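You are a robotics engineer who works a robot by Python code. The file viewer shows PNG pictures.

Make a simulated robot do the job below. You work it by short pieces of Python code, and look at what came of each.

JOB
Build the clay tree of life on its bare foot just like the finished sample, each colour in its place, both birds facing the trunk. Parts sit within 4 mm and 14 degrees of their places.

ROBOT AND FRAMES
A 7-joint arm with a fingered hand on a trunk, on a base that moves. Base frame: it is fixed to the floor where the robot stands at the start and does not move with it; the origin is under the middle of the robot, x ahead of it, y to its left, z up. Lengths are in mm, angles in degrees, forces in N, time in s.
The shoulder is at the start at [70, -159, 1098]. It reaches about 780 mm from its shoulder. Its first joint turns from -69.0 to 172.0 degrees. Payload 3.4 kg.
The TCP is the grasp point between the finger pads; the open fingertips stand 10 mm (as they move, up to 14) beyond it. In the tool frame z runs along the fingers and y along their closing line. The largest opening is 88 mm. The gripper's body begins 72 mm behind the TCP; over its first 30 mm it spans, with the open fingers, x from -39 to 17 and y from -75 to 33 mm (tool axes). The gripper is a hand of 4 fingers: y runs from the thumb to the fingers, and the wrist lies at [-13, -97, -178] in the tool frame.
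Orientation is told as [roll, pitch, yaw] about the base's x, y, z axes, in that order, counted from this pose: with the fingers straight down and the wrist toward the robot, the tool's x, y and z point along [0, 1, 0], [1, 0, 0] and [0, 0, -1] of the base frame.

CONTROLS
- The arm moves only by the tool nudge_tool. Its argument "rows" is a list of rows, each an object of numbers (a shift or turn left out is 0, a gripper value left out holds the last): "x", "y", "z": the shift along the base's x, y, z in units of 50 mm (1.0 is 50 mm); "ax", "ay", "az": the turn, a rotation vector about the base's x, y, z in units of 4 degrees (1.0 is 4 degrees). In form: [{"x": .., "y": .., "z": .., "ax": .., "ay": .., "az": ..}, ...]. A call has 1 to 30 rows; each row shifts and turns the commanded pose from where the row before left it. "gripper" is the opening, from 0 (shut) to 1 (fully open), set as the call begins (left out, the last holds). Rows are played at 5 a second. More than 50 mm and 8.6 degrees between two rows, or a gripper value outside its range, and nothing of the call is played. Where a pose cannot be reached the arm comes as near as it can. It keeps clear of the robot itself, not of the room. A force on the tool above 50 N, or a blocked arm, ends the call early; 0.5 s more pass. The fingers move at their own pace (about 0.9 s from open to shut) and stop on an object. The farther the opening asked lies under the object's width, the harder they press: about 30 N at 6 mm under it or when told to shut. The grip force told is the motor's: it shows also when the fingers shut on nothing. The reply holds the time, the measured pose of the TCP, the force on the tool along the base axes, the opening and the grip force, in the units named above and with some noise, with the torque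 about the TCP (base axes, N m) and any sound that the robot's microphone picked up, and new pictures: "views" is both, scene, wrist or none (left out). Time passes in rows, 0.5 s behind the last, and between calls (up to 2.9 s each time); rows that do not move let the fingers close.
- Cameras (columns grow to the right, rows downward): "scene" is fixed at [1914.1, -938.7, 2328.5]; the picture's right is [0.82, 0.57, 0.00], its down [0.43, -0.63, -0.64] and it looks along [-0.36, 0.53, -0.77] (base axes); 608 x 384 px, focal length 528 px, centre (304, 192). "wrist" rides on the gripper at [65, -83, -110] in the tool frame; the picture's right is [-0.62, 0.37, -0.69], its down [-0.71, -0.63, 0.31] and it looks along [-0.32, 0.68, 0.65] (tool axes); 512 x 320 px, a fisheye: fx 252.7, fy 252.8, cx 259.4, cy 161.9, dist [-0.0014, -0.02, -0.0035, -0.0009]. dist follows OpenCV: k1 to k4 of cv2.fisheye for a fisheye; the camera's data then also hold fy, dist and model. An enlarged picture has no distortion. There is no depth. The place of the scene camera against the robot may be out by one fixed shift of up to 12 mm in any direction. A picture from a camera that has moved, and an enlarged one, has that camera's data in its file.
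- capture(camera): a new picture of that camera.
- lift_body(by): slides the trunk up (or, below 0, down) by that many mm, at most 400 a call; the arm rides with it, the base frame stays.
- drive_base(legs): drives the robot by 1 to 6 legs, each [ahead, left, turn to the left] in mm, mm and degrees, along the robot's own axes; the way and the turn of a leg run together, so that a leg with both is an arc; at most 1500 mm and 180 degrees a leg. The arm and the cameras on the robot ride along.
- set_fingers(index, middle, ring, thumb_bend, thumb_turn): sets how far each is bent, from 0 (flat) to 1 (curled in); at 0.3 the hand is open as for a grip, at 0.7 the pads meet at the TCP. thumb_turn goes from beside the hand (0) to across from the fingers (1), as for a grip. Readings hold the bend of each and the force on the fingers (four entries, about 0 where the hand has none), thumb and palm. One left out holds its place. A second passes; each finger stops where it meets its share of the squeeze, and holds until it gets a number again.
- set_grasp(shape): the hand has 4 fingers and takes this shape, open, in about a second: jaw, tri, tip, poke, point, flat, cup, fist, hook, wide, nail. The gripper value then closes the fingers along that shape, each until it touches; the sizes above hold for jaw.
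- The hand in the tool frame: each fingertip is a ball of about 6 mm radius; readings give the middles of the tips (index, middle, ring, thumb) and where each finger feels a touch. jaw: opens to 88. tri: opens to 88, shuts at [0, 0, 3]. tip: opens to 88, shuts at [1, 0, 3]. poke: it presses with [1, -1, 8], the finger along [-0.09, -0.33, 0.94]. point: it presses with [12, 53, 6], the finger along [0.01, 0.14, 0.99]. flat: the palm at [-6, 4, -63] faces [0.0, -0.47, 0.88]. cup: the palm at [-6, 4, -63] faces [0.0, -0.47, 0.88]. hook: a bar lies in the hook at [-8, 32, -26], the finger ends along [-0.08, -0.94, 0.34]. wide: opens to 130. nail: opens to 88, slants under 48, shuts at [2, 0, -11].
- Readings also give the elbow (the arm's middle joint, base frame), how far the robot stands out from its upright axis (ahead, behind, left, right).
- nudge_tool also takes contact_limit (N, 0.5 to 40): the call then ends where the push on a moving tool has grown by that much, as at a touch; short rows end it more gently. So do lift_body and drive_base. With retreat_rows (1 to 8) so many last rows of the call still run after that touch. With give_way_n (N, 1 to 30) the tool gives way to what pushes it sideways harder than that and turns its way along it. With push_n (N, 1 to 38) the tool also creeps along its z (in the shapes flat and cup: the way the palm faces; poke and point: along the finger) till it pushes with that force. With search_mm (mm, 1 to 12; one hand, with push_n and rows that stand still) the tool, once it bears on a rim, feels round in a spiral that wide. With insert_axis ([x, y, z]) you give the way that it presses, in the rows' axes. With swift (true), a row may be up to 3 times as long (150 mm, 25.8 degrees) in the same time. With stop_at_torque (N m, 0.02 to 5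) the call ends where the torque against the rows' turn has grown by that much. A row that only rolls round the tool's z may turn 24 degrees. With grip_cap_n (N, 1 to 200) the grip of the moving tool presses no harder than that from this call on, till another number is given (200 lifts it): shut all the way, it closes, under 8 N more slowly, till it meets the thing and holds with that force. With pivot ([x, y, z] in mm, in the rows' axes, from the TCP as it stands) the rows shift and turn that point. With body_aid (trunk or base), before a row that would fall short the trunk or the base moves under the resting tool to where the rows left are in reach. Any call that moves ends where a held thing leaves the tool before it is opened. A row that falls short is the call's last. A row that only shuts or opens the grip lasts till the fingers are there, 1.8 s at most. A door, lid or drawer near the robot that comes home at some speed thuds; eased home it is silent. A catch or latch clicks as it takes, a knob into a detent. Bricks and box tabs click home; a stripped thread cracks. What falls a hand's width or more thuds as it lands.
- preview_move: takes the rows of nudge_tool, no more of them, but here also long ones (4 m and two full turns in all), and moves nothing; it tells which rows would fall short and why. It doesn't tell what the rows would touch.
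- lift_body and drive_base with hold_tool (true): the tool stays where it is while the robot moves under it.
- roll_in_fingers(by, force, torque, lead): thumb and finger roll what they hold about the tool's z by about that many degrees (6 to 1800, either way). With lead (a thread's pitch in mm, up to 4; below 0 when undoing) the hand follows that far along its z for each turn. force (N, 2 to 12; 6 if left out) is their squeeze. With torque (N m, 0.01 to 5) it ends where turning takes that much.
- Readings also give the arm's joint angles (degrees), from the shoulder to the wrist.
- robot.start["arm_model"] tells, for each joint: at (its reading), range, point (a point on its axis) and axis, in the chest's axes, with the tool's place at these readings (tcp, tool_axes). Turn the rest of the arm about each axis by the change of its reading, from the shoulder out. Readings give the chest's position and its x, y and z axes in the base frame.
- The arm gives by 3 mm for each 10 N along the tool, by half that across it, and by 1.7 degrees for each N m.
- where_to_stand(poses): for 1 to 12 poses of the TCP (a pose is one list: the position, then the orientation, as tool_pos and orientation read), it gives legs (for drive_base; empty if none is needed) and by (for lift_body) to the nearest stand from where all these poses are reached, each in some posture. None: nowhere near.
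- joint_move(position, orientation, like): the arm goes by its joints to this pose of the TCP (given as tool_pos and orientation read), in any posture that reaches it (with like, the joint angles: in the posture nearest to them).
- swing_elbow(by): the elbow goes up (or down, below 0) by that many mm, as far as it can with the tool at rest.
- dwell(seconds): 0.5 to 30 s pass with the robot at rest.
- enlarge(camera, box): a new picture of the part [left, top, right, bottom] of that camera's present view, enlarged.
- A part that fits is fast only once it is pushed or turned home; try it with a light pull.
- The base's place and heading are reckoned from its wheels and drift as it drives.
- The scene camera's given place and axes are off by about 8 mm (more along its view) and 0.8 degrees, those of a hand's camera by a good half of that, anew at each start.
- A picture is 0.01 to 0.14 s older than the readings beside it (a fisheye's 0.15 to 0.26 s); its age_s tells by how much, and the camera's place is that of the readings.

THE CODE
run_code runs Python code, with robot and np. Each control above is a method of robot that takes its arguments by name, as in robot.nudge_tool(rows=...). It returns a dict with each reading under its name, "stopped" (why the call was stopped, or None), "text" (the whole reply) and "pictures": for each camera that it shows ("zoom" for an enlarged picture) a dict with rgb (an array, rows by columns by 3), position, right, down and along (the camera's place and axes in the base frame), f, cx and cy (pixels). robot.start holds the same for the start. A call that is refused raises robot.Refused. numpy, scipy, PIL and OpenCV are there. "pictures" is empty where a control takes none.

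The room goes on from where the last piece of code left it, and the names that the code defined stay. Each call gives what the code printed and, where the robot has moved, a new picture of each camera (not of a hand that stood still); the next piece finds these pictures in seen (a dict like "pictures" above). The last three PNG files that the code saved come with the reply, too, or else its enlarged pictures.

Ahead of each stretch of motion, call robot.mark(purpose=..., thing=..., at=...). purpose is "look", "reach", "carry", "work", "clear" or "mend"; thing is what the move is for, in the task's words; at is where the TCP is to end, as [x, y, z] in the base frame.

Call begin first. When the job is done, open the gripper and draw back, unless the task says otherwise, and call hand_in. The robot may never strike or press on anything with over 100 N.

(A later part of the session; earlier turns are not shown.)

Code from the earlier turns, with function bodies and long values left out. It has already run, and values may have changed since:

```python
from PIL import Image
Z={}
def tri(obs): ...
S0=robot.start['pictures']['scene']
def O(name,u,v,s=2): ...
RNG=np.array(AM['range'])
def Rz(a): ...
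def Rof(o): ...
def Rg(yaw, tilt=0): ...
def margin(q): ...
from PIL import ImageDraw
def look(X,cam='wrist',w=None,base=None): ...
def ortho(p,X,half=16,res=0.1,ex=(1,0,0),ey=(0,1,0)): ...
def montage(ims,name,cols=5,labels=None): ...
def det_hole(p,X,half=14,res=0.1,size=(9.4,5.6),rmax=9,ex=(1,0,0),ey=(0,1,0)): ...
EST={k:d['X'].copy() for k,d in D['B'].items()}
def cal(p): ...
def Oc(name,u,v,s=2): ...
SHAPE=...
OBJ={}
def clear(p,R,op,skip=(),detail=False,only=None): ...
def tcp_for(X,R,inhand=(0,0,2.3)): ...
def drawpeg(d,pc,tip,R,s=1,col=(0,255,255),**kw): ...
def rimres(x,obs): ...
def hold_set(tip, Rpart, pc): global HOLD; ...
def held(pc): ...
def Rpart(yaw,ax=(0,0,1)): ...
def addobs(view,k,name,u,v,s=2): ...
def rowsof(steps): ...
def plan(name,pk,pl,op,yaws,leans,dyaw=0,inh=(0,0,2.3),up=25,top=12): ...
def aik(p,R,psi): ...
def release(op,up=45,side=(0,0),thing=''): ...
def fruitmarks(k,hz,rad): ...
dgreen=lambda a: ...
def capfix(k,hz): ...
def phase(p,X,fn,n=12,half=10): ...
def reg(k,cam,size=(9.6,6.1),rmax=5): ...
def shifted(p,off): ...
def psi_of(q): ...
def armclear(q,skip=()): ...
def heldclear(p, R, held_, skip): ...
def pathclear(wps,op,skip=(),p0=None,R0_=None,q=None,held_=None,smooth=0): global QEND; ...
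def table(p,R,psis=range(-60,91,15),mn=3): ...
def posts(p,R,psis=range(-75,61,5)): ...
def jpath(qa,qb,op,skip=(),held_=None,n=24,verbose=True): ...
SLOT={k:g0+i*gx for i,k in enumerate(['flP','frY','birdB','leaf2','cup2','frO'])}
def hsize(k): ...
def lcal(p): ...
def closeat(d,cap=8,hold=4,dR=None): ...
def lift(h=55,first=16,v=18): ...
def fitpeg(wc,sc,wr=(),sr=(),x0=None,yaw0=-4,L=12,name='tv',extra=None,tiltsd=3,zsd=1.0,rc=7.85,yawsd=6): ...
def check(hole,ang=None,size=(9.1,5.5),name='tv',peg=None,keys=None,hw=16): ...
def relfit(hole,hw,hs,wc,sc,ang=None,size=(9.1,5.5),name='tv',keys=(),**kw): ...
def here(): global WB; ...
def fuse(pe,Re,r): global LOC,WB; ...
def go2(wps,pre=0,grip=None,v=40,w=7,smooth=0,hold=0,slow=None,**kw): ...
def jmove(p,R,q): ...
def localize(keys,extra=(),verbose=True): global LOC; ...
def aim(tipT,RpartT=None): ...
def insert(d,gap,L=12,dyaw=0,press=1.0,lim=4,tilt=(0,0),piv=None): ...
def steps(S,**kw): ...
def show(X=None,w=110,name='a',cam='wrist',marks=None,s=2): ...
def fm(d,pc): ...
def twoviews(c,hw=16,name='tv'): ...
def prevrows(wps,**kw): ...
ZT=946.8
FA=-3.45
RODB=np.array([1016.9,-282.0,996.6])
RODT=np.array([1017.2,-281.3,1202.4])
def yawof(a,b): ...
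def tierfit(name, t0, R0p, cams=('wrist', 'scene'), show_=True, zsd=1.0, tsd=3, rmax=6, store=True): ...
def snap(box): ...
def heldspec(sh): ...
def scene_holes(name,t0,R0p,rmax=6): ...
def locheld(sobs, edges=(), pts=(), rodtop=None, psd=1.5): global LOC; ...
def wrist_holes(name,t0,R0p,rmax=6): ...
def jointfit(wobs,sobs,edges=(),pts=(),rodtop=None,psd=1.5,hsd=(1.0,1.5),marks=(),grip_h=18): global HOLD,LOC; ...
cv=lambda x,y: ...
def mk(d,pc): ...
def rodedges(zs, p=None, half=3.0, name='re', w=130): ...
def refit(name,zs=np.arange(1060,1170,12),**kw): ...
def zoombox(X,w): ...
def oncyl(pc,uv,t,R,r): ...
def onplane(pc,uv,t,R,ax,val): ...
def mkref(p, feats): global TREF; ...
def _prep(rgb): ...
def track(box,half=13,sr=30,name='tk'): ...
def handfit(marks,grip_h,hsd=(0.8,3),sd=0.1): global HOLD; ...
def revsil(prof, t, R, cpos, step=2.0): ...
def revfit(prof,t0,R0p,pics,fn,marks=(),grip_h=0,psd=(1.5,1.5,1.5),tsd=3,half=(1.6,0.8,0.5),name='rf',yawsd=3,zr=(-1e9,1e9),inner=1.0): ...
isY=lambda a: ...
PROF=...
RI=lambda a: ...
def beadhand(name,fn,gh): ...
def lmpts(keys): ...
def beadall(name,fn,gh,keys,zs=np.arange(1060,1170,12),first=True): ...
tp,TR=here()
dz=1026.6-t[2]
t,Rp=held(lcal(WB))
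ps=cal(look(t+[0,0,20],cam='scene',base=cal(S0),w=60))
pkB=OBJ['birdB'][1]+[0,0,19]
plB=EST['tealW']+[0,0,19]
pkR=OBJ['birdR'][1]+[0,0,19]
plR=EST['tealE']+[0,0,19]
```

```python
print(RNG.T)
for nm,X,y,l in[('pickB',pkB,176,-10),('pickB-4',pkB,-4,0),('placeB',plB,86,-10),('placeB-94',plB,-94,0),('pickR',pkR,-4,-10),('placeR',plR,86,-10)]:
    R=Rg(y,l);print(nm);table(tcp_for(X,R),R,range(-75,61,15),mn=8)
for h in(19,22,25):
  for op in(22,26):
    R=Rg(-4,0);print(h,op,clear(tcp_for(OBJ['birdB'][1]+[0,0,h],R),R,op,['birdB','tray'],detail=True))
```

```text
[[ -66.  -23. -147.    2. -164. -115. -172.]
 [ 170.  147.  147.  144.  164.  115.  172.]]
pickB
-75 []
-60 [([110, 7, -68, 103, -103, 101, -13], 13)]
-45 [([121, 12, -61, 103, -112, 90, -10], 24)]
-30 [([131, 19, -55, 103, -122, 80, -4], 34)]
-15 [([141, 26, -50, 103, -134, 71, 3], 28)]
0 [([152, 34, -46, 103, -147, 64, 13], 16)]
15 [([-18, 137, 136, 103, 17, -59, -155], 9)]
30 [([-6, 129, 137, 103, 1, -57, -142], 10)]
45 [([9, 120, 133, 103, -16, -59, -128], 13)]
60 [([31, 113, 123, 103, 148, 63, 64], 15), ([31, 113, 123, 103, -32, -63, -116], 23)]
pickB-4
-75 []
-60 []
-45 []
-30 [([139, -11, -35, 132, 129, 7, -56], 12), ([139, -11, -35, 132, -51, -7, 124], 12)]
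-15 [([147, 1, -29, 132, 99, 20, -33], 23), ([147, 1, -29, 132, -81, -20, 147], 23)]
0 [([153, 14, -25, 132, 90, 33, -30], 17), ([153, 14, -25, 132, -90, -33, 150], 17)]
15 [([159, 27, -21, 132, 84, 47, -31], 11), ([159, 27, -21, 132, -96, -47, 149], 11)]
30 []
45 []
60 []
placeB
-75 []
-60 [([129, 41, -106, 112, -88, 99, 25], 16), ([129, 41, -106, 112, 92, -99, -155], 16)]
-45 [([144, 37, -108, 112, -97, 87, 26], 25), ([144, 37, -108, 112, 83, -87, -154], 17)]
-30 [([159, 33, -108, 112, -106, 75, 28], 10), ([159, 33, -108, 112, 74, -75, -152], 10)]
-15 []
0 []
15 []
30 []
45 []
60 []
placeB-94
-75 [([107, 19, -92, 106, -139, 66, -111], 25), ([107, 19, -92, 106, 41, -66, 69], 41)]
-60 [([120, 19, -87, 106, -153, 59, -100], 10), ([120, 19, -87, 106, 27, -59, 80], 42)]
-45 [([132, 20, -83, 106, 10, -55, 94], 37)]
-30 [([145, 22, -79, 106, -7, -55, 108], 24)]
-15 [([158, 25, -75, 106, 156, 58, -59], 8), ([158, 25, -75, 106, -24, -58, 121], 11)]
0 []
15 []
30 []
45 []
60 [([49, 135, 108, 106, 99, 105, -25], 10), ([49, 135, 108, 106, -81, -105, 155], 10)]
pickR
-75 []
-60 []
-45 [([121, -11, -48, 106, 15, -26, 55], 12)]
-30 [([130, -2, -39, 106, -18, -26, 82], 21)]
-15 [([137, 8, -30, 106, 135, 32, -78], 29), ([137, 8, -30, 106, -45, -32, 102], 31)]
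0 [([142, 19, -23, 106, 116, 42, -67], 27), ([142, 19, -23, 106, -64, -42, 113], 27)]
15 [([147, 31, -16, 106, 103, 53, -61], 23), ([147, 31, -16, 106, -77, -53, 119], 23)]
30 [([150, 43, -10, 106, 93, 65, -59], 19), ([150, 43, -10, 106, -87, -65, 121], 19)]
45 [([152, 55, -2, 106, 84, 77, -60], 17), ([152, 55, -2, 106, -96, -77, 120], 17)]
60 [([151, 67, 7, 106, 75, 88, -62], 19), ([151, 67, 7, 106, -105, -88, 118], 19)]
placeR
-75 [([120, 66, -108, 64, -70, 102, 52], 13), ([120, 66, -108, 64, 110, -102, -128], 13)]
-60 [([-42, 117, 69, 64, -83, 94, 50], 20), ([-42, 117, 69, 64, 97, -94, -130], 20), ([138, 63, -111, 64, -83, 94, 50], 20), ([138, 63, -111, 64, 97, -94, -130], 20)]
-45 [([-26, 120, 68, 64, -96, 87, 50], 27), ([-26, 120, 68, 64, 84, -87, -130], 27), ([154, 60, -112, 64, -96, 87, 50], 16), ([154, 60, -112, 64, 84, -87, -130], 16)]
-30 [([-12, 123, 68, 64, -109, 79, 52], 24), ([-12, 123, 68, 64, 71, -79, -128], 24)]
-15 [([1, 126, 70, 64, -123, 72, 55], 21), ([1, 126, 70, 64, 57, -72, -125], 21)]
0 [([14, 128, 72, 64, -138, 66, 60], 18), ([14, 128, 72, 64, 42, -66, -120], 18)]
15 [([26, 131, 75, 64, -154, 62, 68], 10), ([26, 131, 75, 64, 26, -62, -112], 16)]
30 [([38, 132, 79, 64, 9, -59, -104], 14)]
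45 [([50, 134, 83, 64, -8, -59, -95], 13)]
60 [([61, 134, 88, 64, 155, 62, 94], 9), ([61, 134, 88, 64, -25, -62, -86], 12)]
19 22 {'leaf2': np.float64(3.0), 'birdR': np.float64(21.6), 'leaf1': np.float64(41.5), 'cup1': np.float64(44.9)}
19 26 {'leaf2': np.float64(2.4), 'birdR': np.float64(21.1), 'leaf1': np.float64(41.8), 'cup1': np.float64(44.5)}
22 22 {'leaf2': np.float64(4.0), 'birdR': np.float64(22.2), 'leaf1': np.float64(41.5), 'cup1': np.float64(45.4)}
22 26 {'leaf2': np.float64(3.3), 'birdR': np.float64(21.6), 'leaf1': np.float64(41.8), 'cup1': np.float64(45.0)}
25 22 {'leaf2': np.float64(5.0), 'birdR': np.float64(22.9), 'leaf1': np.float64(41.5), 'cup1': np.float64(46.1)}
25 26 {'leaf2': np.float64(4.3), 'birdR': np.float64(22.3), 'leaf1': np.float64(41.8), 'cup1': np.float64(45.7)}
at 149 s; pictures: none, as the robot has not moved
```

```python
def Rp_(yaw,lean,pitch): return Rof([lean,pitch,yaw])
sb=SHAPE['bird'];print([(z,float(sb[np.abs(sb[:,2]-z)<1.1,0].min().round()),float(sb[np.abs(sb[:,2]-z)<1.1,0].max().round())) for z in range(2,44,4)])
for pt in(-4,0,4):
  for l in(-15,0,15):
    R=Rp_(-4,l,pt);T=tcp_for(OBJ['birdB'][1]+[0,0,20],R);print(pt,l,R[:,2].round(2),clear(T,R,24,['birdB','tray']),clear(T,R,12,['birdB','tray']),[(psi,round(margin(q))) for q,psi in posts(T,R,[-30,-20,-10,0]) if q[5]<0 and q[0]>0])
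```

```text
[(2, -8.0, 8.0), (6, -12.0, 12.0), (10, -12.0, 12.0), (14, -12.0, 12.0), (18, -28.0, 12.0), (22, -28.0, 12.0), (26, -28.0, 12.0), (30, -2.0, 12.0), (34, -4.0, 20.0), (38, -4.0, 20.0), (42, 0.0, 10.0)]
-4 -15 [ 0.1 -0.3 -1. ] (np.float64(5.6), 'leaf2') (np.float64(7.8), 'leaf2') [(-30, 12), (-20, 19), (-10, 27), (0, 24)]
-4 0 [ 0.1 -0.  -1. ] (np.float64(5.1), 'leaf2') (np.float64(7.4), 'leaf2') [(-30, 11), (-20, 18), (-10, 16), (0, 16)]
-4 15 [ 0.1  0.2 -1. ] (np.float64(5.5), 'leaf2') (np.float64(7.8), 'leaf2') [(-30, 4), (-20, 4), (-10, 4), (0, 4)]
0 -15 [-0.  -0.3 -1. ] (np.float64(3.3), 'leaf2') (np.float64(5.1), 'leaf2') [(-30, 13), (-20, 21), (-10, 26), (0, 22)]
0 0 [ 0.  0. -1.] (np.float64(3.0), 'leaf2') (np.float64(4.8), 'leaf2') [(-30, 12), (-20, 20), (-10, 21), (0, 17)]
0 15 [ 0.   0.3 -1. ] (np.float64(3.2), 'leaf2') (np.float64(5.1), 'leaf2') [(-20, 6), (-10, 6)]
4 -15 [-0.1 -0.2 -1. ] (np.float64(0.6), 'leaf2') (np.float64(2.3), 'leaf2') [(-30, 14), (-20, 22), (-10, 25), (0, 21)]
4 0 [-0.1  0.  -1. ] (np.float64(0.5), 'leaf2') (np.float64(1.8), 'leaf2') [(-30, 14), (-20, 21), (-10, 20), (0, 16)]
4 15 [-0.1  0.3 -1. ] (np.float64(0.5), 'leaf2') (np.float64(2.2), 'leaf2') [(-20, 4), (-10, 8)]
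at 149 s; pictures: none, as the robot has not moved
```

```python
tp,TR=here();z=TR[:,2]
Rk=Rp_(-4.1,-6,-3);pk=SLOT['birdB']*1.0 if len(SLOT['birdB'])==3 else np.r_[SLOT['birdB'],ZT];pk=pk+[0,0,20];Tk=tcp_for(pk,Rk,(-0.5,-0.5,2.6));print(pk,Tk)
Rl=Rz(-90+0.1)@Rk;print(clear(tcp_for(EST['tealW']+[0,0,20],Rl),Rl,30,['birdB'],detail=True))
wps=[(tp-z*32,TR),(tp-z*80+[-25,20,0],TR)]
pathclear(wps,45,[]);qa=QEND.copy()
hov=Tk+[-3,0,52]
for q,psi in posts(hov,Rk,[-25,-20,-15,-10]):
    if q[5]<0 and q[0]>0: print(psi,q.round(),round(margin(q)));jpath(qa,q,45)
```

```text
[793.  -28.  966.8] [793.4 -27.3 969.4]
{'teal': np.float64(14.9), 'foot': np.float64(40.6), 'beadY': np.float64(46.3), 'frR': np.float64(62.2)}
hand [(4.3, 'beadY', [1012.0, -280.0, 1072.0]), (8.6, 'beadY', [1009.0, -277.0, 1083.0])] 
arm (80, 'foot', [1012.0, -280.0, 1072.0]) margin (23, np.float64(0.0)) maxerr 0.0 end q [139.  19. -79.  90.  -4. -79. 145.] psi -38
-25 [149. -12. -33. 130. -38. -24. 103.] 11
joint path: hand (26.9, 'birdB', [804.0, -31.0, 1027.0]) arm (143, 'foot') held None dev 42 zmin 1021 zmax 1134 max tilt 24 dq [ 10. -31.  46.  40. -34.  55. -42.]
-20 [152.  -8. -30. 130. -47. -27. 111.] 15
joint path: hand (26.2, 'birdB', [805.0, -32.0, 1026.0]) arm (143, 'foot') held None dev 40 zmin 1021 zmax 1134 max tilt 24 dq [ 13. -27.  49.  40. -43.  52. -34.]
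-15 [154.  -4. -28. 130. -54. -30. 117.] 16
joint path: hand (25.5, 'birdB', [806.0, -33.0, 1026.0]) arm (143, 'foot') held None dev 38 zmin 1021 zmax 1134 max tilt 24 dq [ 15. -23.  51.  40. -50.  48. -28.]
-10 [156.   0. -26. 130. -61. -34. 121.] 14
joint path: hand (24.8, 'birdB', [806.0, -34.0, 1025.0]) arm (143, 'foot') held None dev 36 zmin 1021 zmax 1134 max tilt 24 dq [ 17. -19.  53.  40. -57.  45. -24.]
at 149 s; pictures: none, as the robot has not moved
```

```python
def leave(wps,thing,grip,op,nxt,at,hov,R,qb,pre=2,v=22,mn=12):
    robot.mark(purpose='clear',thing=thing,at=wps[-1][0].round(1).tolist())
    r=go2(wps,pre=pre,grip=grip,v=v,smooth=1)
    if r['stopped']:return r
    c,dev=jpath(np.array(r['joint angles']),qb,op)
    if c<mn:print('NOT MOVED');return r
    robot.mark(purpose='reach',thing=nxt,at=np.round(at,1).tolist());return jmove(hov,R,qb)
def pq(p,R,psi,sg=-1): return [q for q,_ in posts(p,R,[psi]) if q[5]*sg>0 and q[0]>60][0]
r=leave(wps,'yellow bead',0.5,44,'blue bird',Tk,hov,Rk,pq(hov,Rk,-15))
localize(['t_frR','t_frO','t_frY','t_frP','pinkW','pinkH','pinkE'])
show(pk,w=130,name='a');show(pk+[20,0,20],w=60,name='b',cam='scene')
```

```text
stop: None | t 152.3 pos [965.4, -243.0, 1132.3] ori [23.6, -0.1, -129.0] F [-0.5, -0.4, 0.4] open 43.9 grip 0.1
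   q [144.3, 19.5, -76.4, 90.8, -9.6, -79.0, 149.8] elbow [684.1, -127.1, 1388.3] base [404.1, -348.1, 89.5] chest [404.3, -348.5, 1188.4]
   pose [965.9, -242.59, 1133.14] aim-read [1.5, -0.0, 1.4] [-0.0, 0.0, -0.0] psi -31 meanF None
joint path: hand (26.2, 'birdB', [805.0, -32.0, 1027.0]) arm (144, 'foot') held None dev 41 zmin 1021 zmax 1135 max tilt 24 dq [ 10. -23.  48.  39. -45.  49. -33.]
stop: None | t 154.4 pos [790.9, -26.7, 1020.7] ori [-6.2, -3.0, -4.0] F [0.1, -0.8, 0.0] open 44.2 grip 0.0
   q [153.9, -4.8, -28.3, 130.0, -52.7, -30.2, 115.4] elbow [553.8, -133.8, 1427.1] base [404.1, -348.1, 89.6] chest [404.0, -348.5, 1187.5]
   pose [790.32, -26.85, 1021.01] aim-read [0.3, -1.0, 0.8] [0.2, -0.0, -0.0] psi -16 meanF None
  localize ['t_frR', 't_frO', 't_frY', 't_frP', 'pinkH', 'pinkE'] pose [789.1, -26.11, 1021.61] shift [-1.22, 0.73, 0.6] rot [0.17, 0.12, 0.08] res [0.06, 0.19, 0.1, 0.25, 0.2, 0.12]
at 154 s; pictures: scene, wrist, a.png, b.png
```

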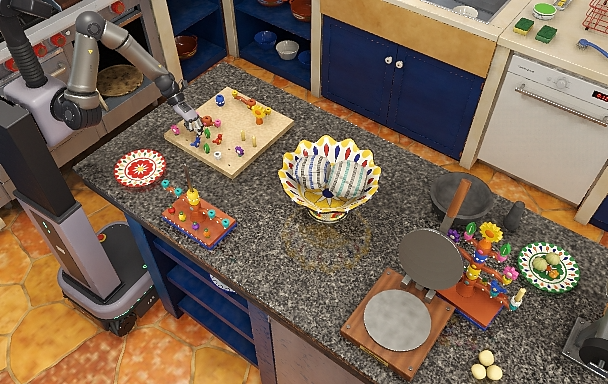

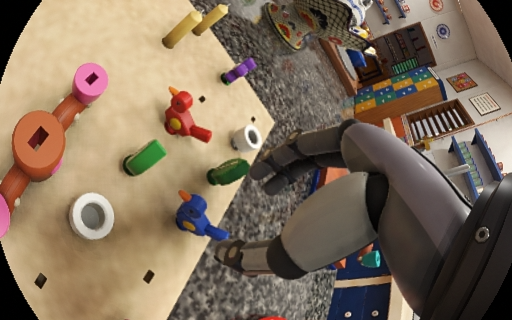

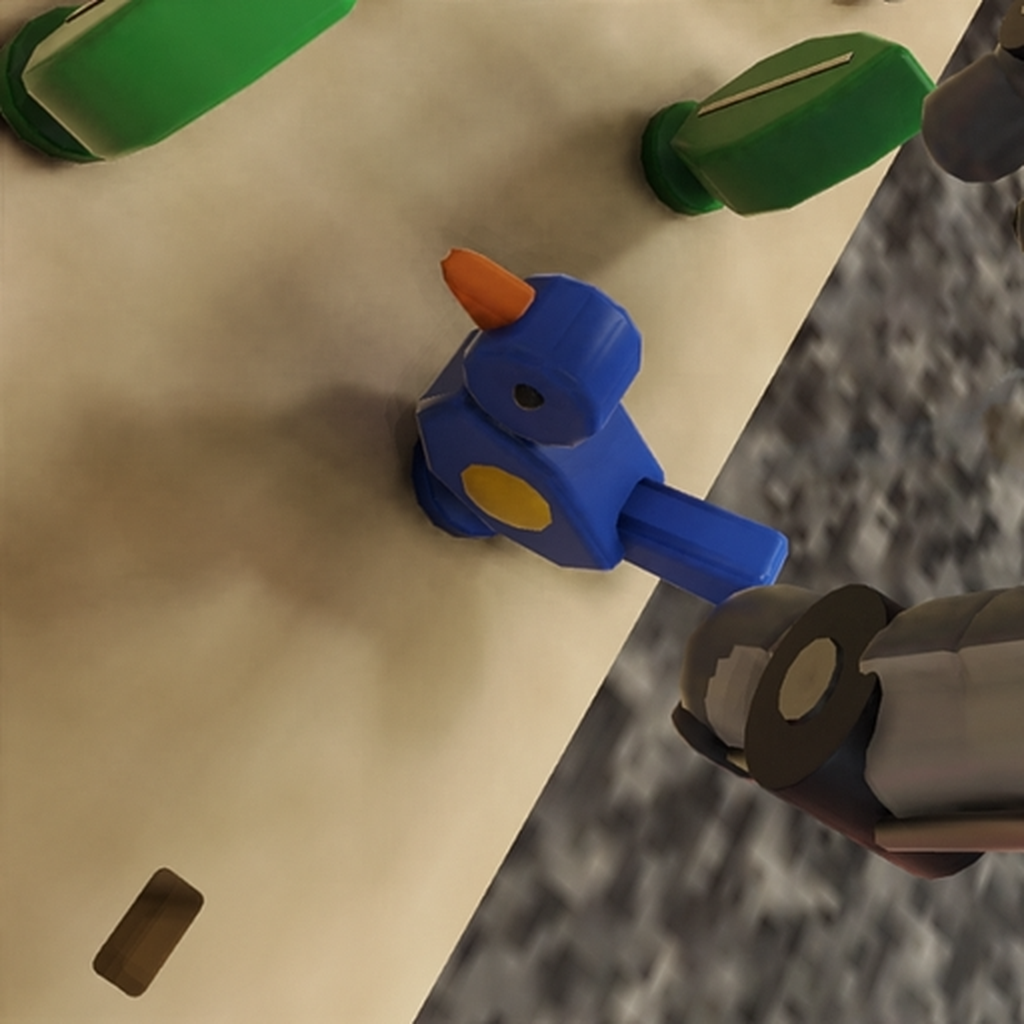

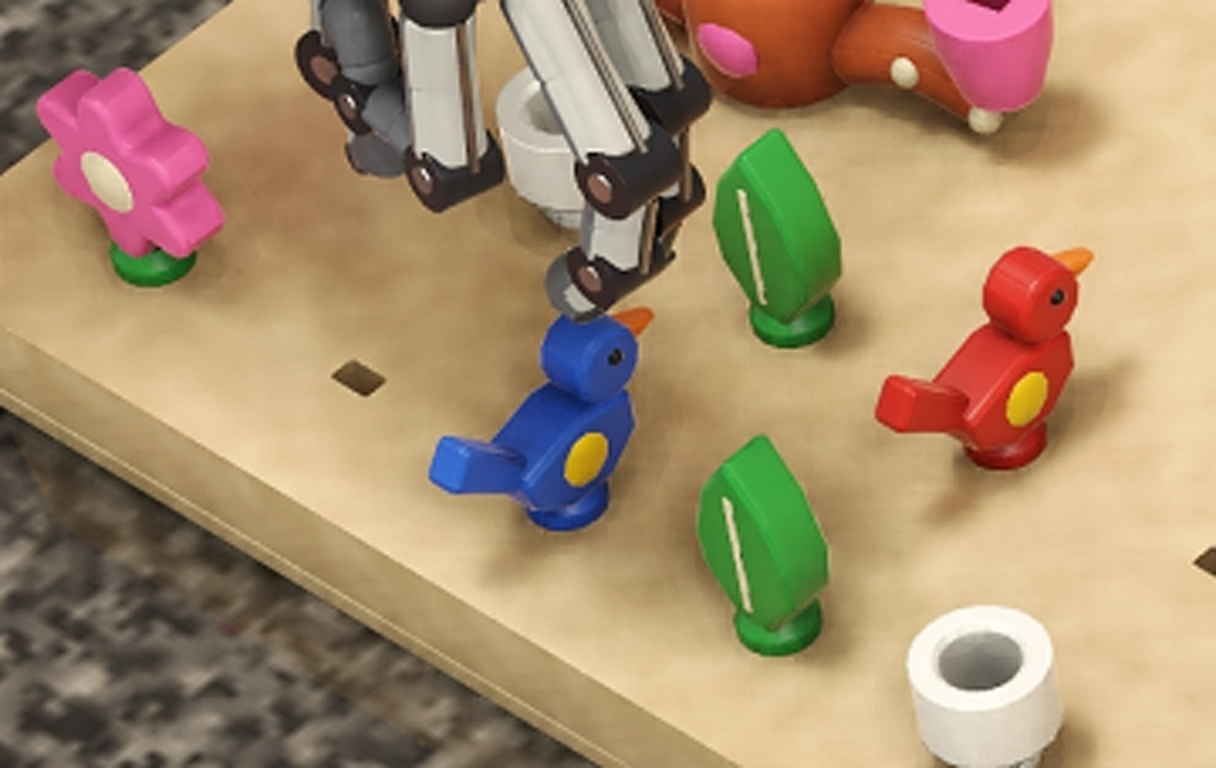

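```python
def faces(c,yaw,th,pics,half=32,zc=22,name='f'):
    ex=Rz(yaw)@[1,0,0];n=Rz(yaw)@[0,1,0];ims=[]
    for pc in pics:
        s=np.sign((pc['position']-c)@n);X=c+s*n*th/2+[0,0,zc];im=Image.fromarray(ortho(pc,X,half,0.1,ex,np.array([0,0,1.])));d=ImageDraw.Draw(im);N=im.width
        for a in range(-30,31,5):
            for z in range(-20,61,5):
                u=(N-1)/2+a*10;v=(N-1)/2-(z-zc)*10;k=4 if a==0 or z==0 else 2;d.line([(u-k,v),(u+k,v)],fill=(0,255,255));d.line([(u,v-k),(u,v+k)],fill=(0,255,255))
                if a==-30:d.text((u+5,v-5),str(z),fill=(255,255,255),stroke_width=1,stroke_fill=(0,0,0))
        ims.append(np.array(im))
    montage(ims,name,len(ims))
cB=np.array([793,-28,ZT]);faces(cB,85.9,13,[lcal(Z['a']),cal(Z['b'])])
for nm,w_,s_ in[('beak',(450,256),(653,314))]:
    print(nm,tri([(lcal(Z['a']),*O('a',*w_)[1:]),Oc('b',*s_)]))
```

```text
beak (array([795.7,  -0.8, 973.3]), [0.3, 0.3])
at 154 s; pictures: f.png
```

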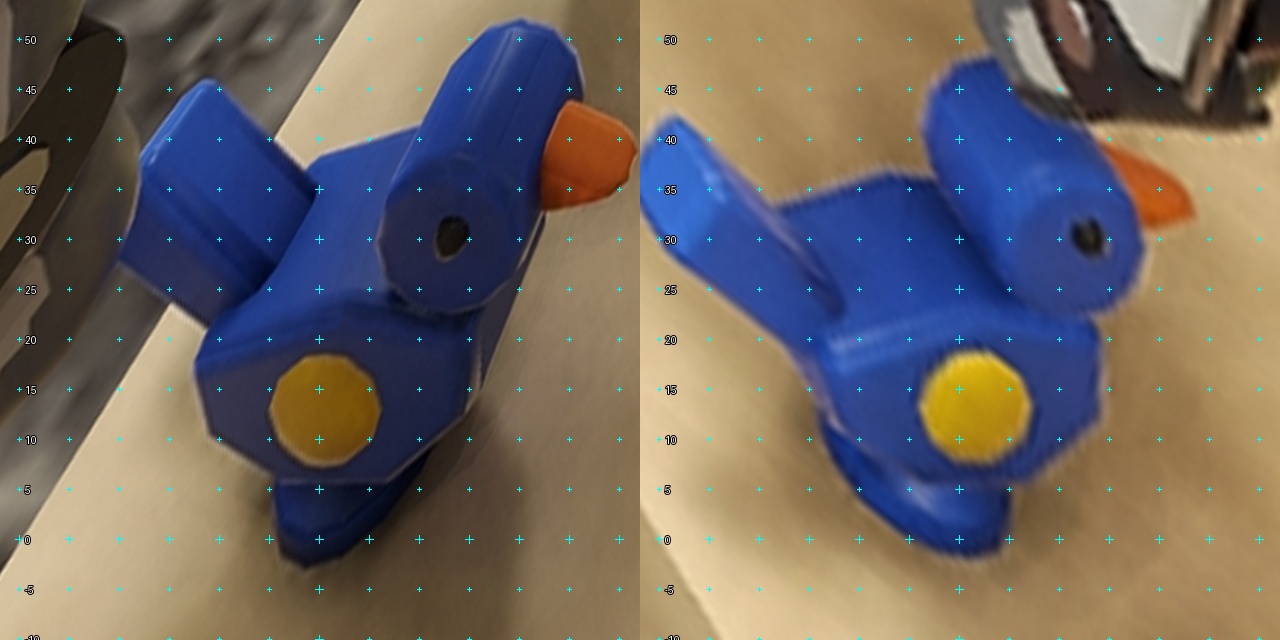

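```python
cL=np.array([846.9,-31.9,ZT]);pw=lcal(look(cL+[0,0,22],w=90,base=lcal(WB)));ps=cal(look(cL+[0,0,22],cam='scene',base=cal(S0),w=60))
faces(cL,-4.1,11,[pw,ps],name='f')
cR=np.array([851.2,28,ZT]);pw=lcal(look(cR+[0,0,22],w=100,base=lcal(WB)));ps=cal(look(cR+[0,0,22],cam='scene',base=cal(S0),w=60))
faces(cR,85.9,13,[pw,ps],name='g')
sb=SHAPE['leaf'];print([(z,float(sb[np.abs(sb[:,2]-z)<1.1,0].max().round())) for z in range(2,46,4)])
```

```text
[(2, 8.0), (6, 6.0), (10, 8.0), (14, 10.0), (18, 10.0), (22, 10.0), (26, 10.0), (30, 10.0), (34, 10.0), (38, 8.0), (42, 8.0)]
at 154 s; pictures: f.png, g.png
```

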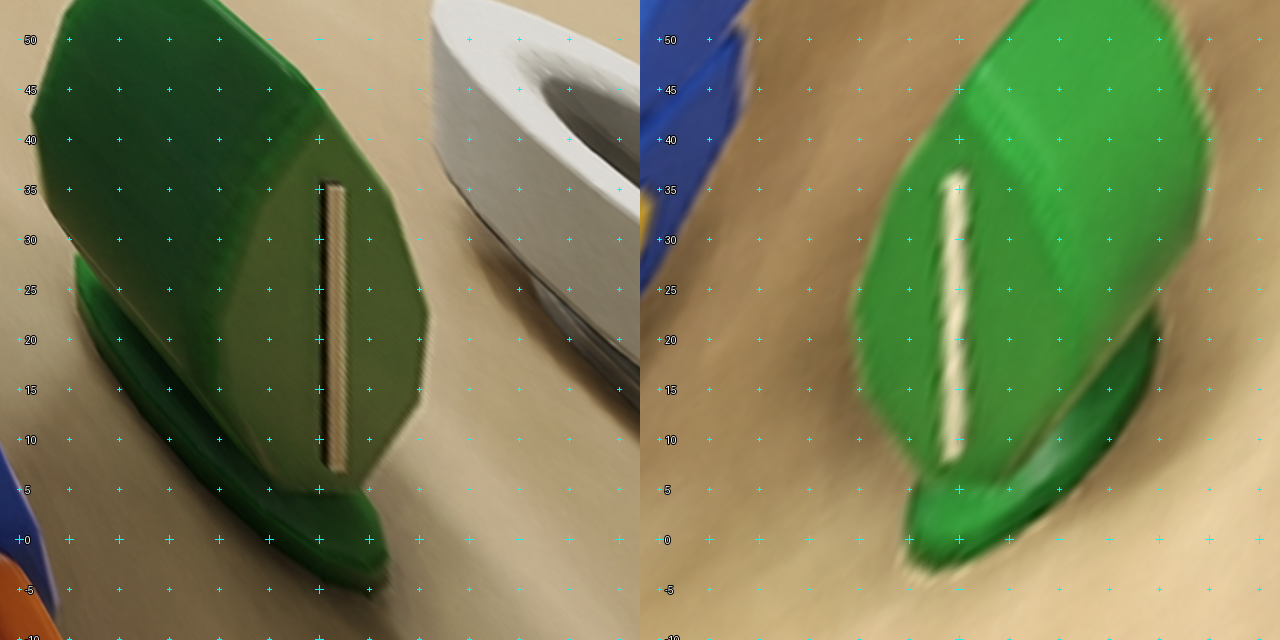

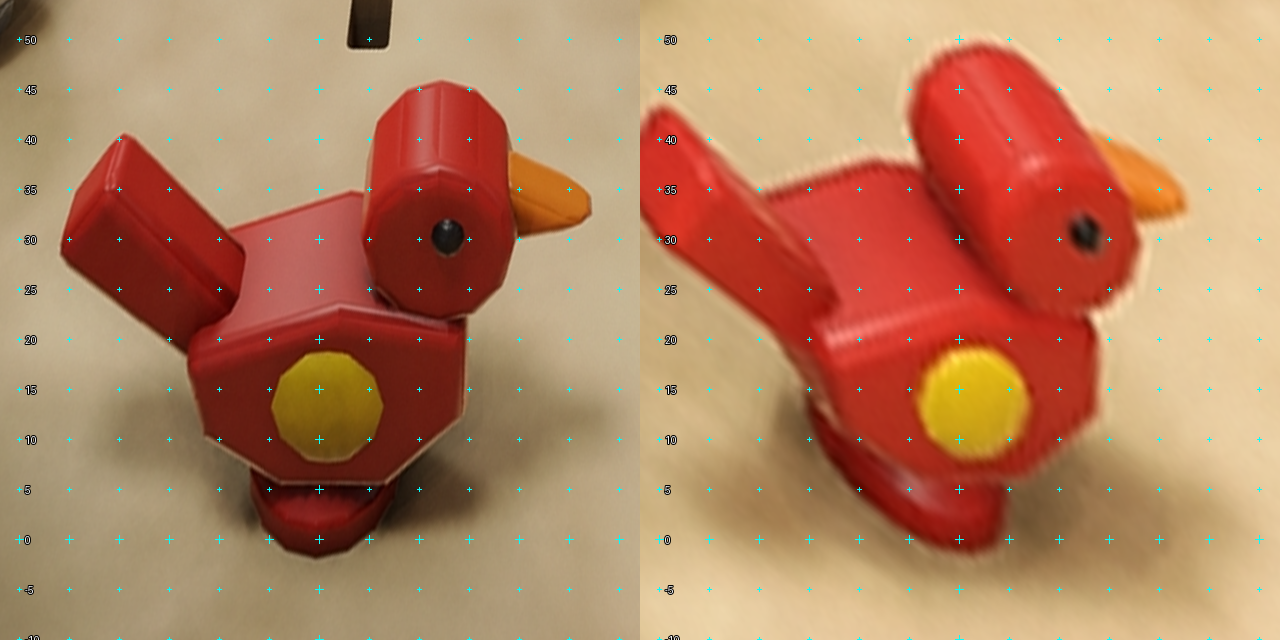

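```python
def extr(poly,th,step=2.0):
    poly=np.array(poly,float);out=[]
    for a,b in zip(poly,np.roll(poly,-1,0)):
        for f in np.arange(0,1,step/np.linalg.norm(b-a)):
            x,z=a+f*(b-a);out+=[(x,y,z) for y in(-th/2,0,th/2)]
    return np.array(out)
cir=lambda x,z,r:[(x+r*np.cos(a),z+r*np.sin(a)) for a in np.arange(12)*np.pi/6]
col=np.array([(7.85*np.cos(a),7.85*np.sin(a),z) for a in np.arange(16)*np.pi/8 for z in(0,2)])
SHAPE['leaf']=np.r_[extr([(-4.5,5),(4.5,5),(10,13),(11,22.5),(7,34),(0,44.5),(-7,34),(-11,22.5),(-10,13)],11),col]
SHAPE['bird']=np.r_[extr([(-4,5.5),(7,5.5),(14.3,12),(14.5,21),(2,23),(-13,18),(-12,10.5)],13),extr(cir(11,29,7.5),11),extr([(-12,15),(-26,26),(-21,32),(-8,21)],8),extr([(18,26),(27,26.5),(18,31)],5),col]
pk=cB+Rz(85.9)@[0.8,0,15.3];Rk=Rp_(-4.1,-4,-3);Tk=tcp_for(pk,Rk,(-0.3,-0.5,2.6))
tp,TR=here()
wps=[(Tk+[-2.5,0,25],Rk),(Tk+[-2.5,0,0],Rk)]
pathclear(wps,27,['tray']);print(clear(wps[-1][0],Rk,27,[],detail=True),clear(Tk,Rk,12,['birdB'],detail=True));prevrows(wps,v=14)
```

```text
hand [(4.9, 'birdB', [791.0, -27.0, 965.0]), (5.7, 'birdB', [791.0, -27.0, 976.0])] 
arm (99, 'flP', [791.0, -27.0, 965.0]) margin (13, np.float64(0.0)) maxerr 0.0 end q [139. -10. -32. 130. -55. -15. 128.] psi -28
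{'birdB': np.float64(4.9), 'leaf2': np.float64(7.5), 'tray': np.float64(9.8), 'birdR': np.float64(23.9)} {'leaf2': np.float64(8.6), 'tray': np.float64(10.2), 'birdR': np.float64(24.3), 'leaf1': np.float64(39.8)}
6 rows: every row is in reach
at 154 s; pictures: scene, wrist
```

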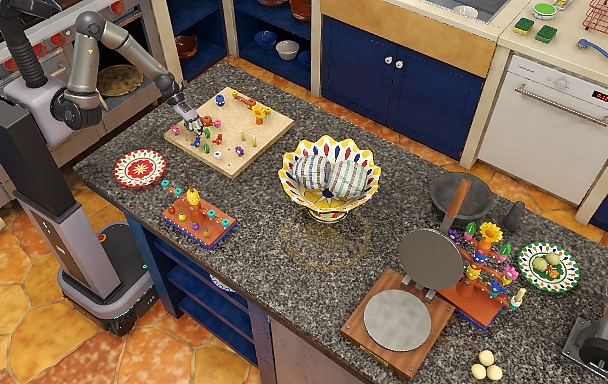

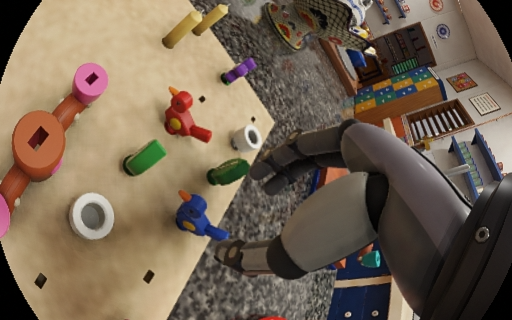

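```python
Rk=Rp_(-4.1,-4,-1.5);Tk=tcp_for(pk,Rk,(-0.3,-0.5,2.6))
wps=[(Tk+[-1.5,0,25],Rk),(Tk+[-1.5,0,0],Rk)]
print(clear(wps[-1][0],Rk,27,[],detail=True))
r=go2(wps,v=14,grip=27/88,hold=2)
TK=['t_frR','t_frO','t_frY','t_frP','pinkW','pinkH','pinkE']
localize(TK);tp,TR=here();print('in hand',TR.T@(pk-tp),Tk-tp)
show(pk,w=140,name='a');show(pk+[10,0,10],w=50,name='b',cam='scene')
```

```text
{'leaf2': np.float64(5.9), 'birdB': np.float64(6.0), 'tray': np.float64(10.4), 'birdR': np.float64(22.8)}
stop: None | t 156.2 pos [792.6, -27.2, 964.6] ori [-4.1, -1.3, -4.1] F [1.0, 0.1, -0.5] open 25.2 grip 0.0
   q [140.3, -7.1, -31.6, 130.0, -56.1, -15.8, 126.6] elbow [544.3, -85.3, 1383.8] base [404.1, -348.1, 89.5] chest [403.8, -348.5, 1187.9]
   pose [792.33, -26.91, 964.44] aim-read [-0.7, 0.3, 0.5] [0.1, -0.3, 0.0] psi -25 meanF [0.08, 0.18, 0.04]
  localize ['t_frO', 't_frY', 't_frP', 'pinkH', 'pinkE'] pose [793.06, -27.08, 965.33] shift [0.74, -0.17, 0.88] rot [-0.04, 0.05, 0.12] res [0.12, 0.07, 0.26, 0.23, 0.1]
in hand [ 0.1 -0.1  3.2] [ 0.5  0.3 -0.6]
at 156 s; pictures: scene, wrist, a.png, b.png
```

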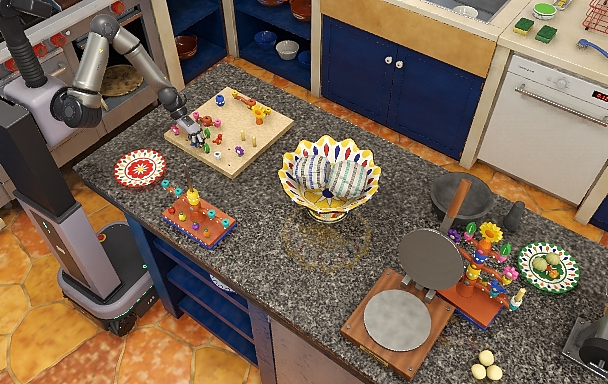

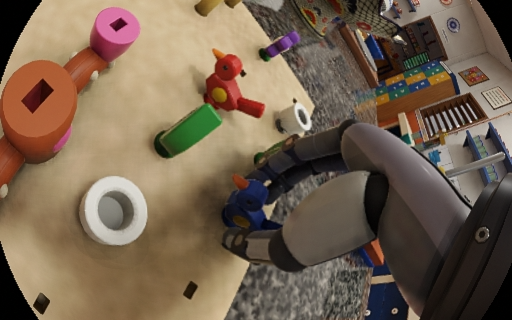

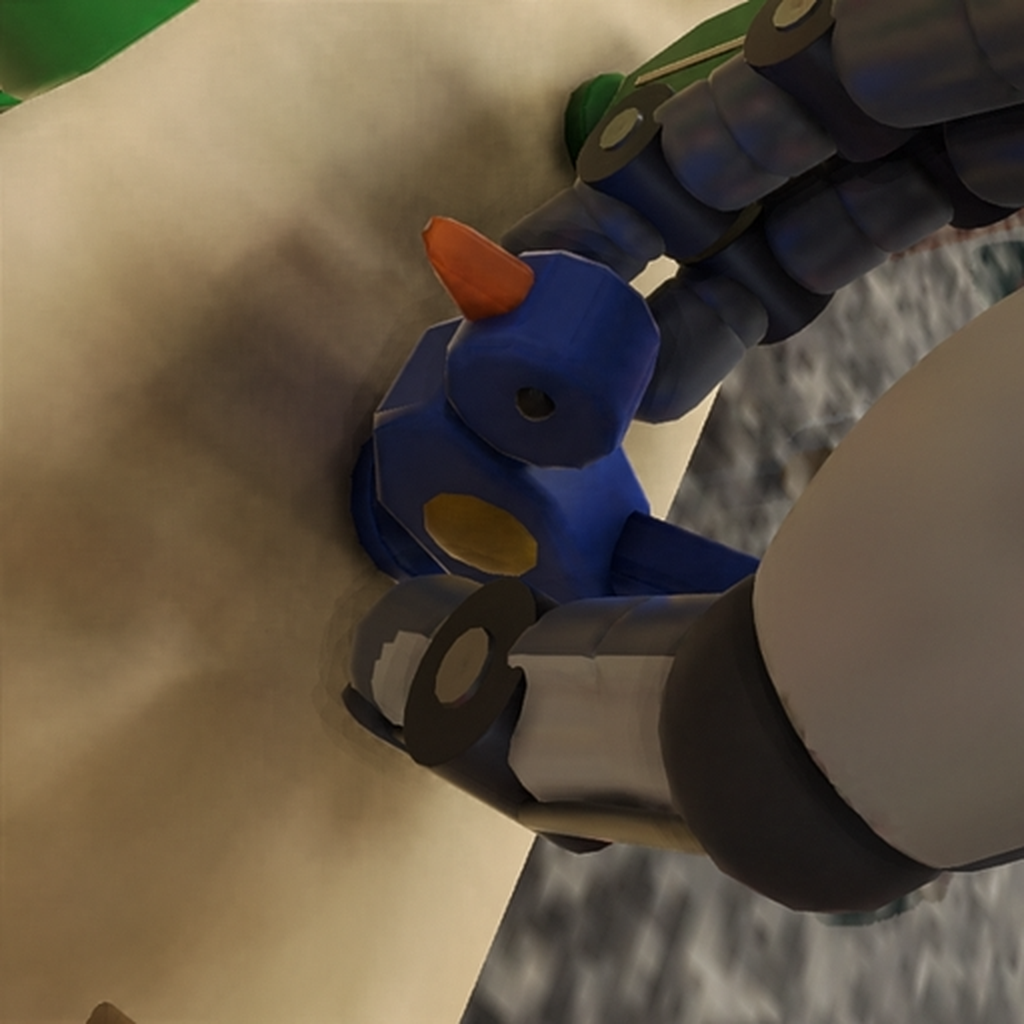

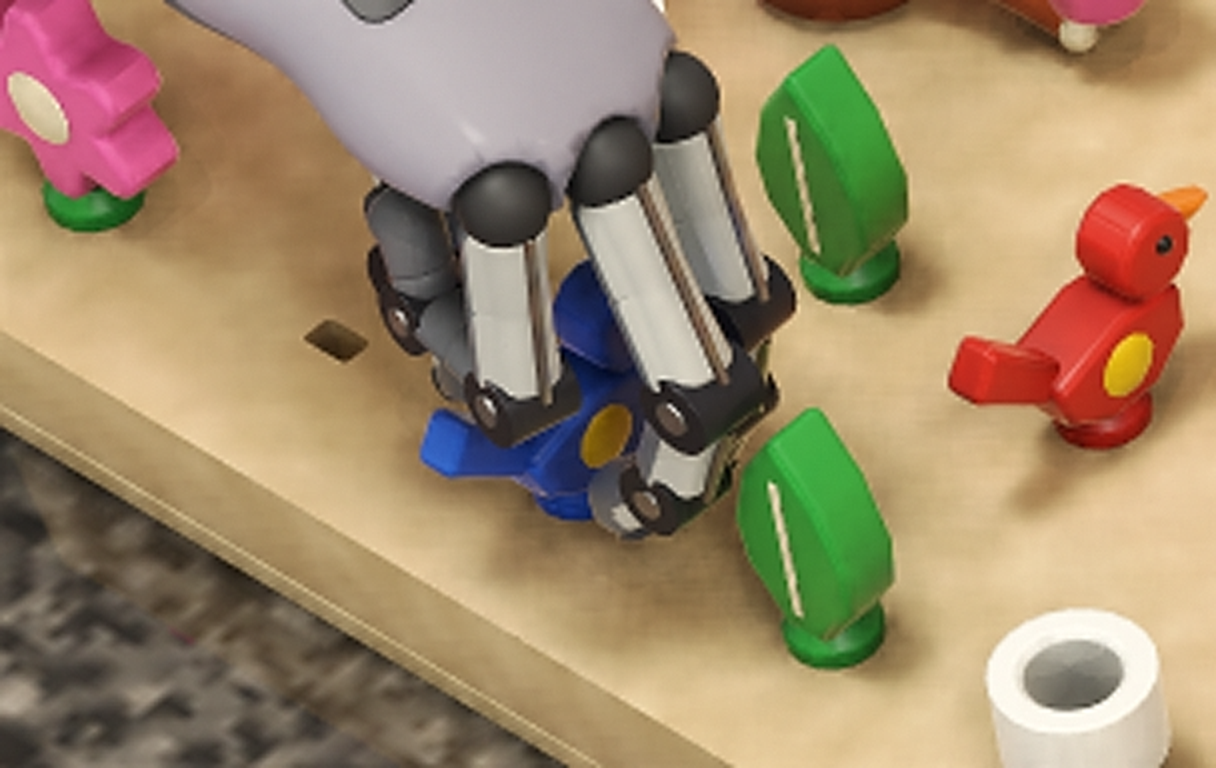

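```python
r=closeat([0.3,0.2,-0.3],cap=8,hold=4)
localize(TK)
hold_set(cB+[0,0,-12],Rz(85.9),lcal(WB));BOX=zoombox(pk+[0,0,0],140);REF=snap(BOX);REFL=lcal(REF);REFP=held(lcal(WB))
Image.fromarray(REF['rgb']).resize((1024,1024),Image.LANCZOS).save('a.png');Z['a']=REF
robot.mark(purpose='carry',thing='blue bird',at=(EST['tealW']+[0,0,18]).round(1).tolist())
r=lift(h=62)
localize(TK+['t_birdB'])
t,Rp=held(lcal(WB));print(t)
twoviews(t+[0,0,8],hw=24)
d=det_hole(lcal(look(cB,w=70,base=lcal(WB))),cB,size=(9.6,6.1));print(d and (d['X'],d['ang'],d['dims']))
```

```text
stop: None | t 157.8 pos [792.5, -27.3, 964.5] ori [-4.2, -1.3, -4.2] F [-0.1, -0.2, -0.2] open 10.0 grip 8.1
   q [140.3, -7.1, -31.6, 130.0, -56.1, -15.8, 126.6] elbow [544.3, -85.3, 1383.8] base [404.1, -348.1, 89.6] chest [403.8, -348.4, 1187.9]
   pose [793.02, -27.02, 964.6] aim-read [0.8, 0.3, 1.0] [0.1, 0.0, -0.1] psi -25 meanF [-0.05, 0.1, 0.01]
[4.0, 3.6, 0.1, 0.1, 7.6, 0.0] [[7.4, 10.8, 3.9], [-7.0, 12.3, 2.6], [-20.9, -6.4, -50.9], [-0.4, -11.0, 1.6]]
  localize ['t_frY', 't_frP', 'pinkH', 'pinkE'] pose [792.29, -27.76, 964.63] shift [-0.73, -0.75, 0.04] rot [-0.12, -0.01, 0.09] res [0.04, 0.22, 0.18, 0.04]
stop: None | t 159.3 pos [794.4, -27.7, 1025.1] ori [-4.2, -1.3, -4.2] F [-0.5, -1.0, -0.9] open 8.4 grip 7.9
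   q [156.5, -2.7, -29.6, 130.4, -53.8, -29.1, 114.6] elbow [563.3, -146.1, 1435.1] base [404.1, -348.1, 89.6] chest [403.9, -348.6, 1187.4]
   pose [792.85, -27.28, 1026.28] aim-read [-1.2, -1.1, 0.8] [0.1, 0.1, -0.1] psi -14 meanF [-0.2, 0.26, 0.2]
[3.9, 3.4, 0.0, 0.0, 7.4, 0.1] [[7.4, 10.8, 3.9], [-7.1, 10.7, 3.1], [-21.1, -3.4, -55.5], [-0.1, -11.0, 3.0]]
  localize ['t_frR', 't_frO', 't_frY', 't_frP', 'pinkH', 'pinkE', 't_birdB'] pose [793.44, -26.4, 1024.97] shift [0.59, 0.88, -1.31] rot [-0.02, 0.02, 0.14] res [0.01, 0.1, 0.1, 0.24, 0.22, 0.16, 0.06]
[794.2 -26.6 995.1]
right panel starts at 948
(array([793. , -28. , 946.8]), np.float64(85.87864250802437), array([9.5, 6. ]))
at 159 s; pictures: scene, wrist, a.png, tv.png
```

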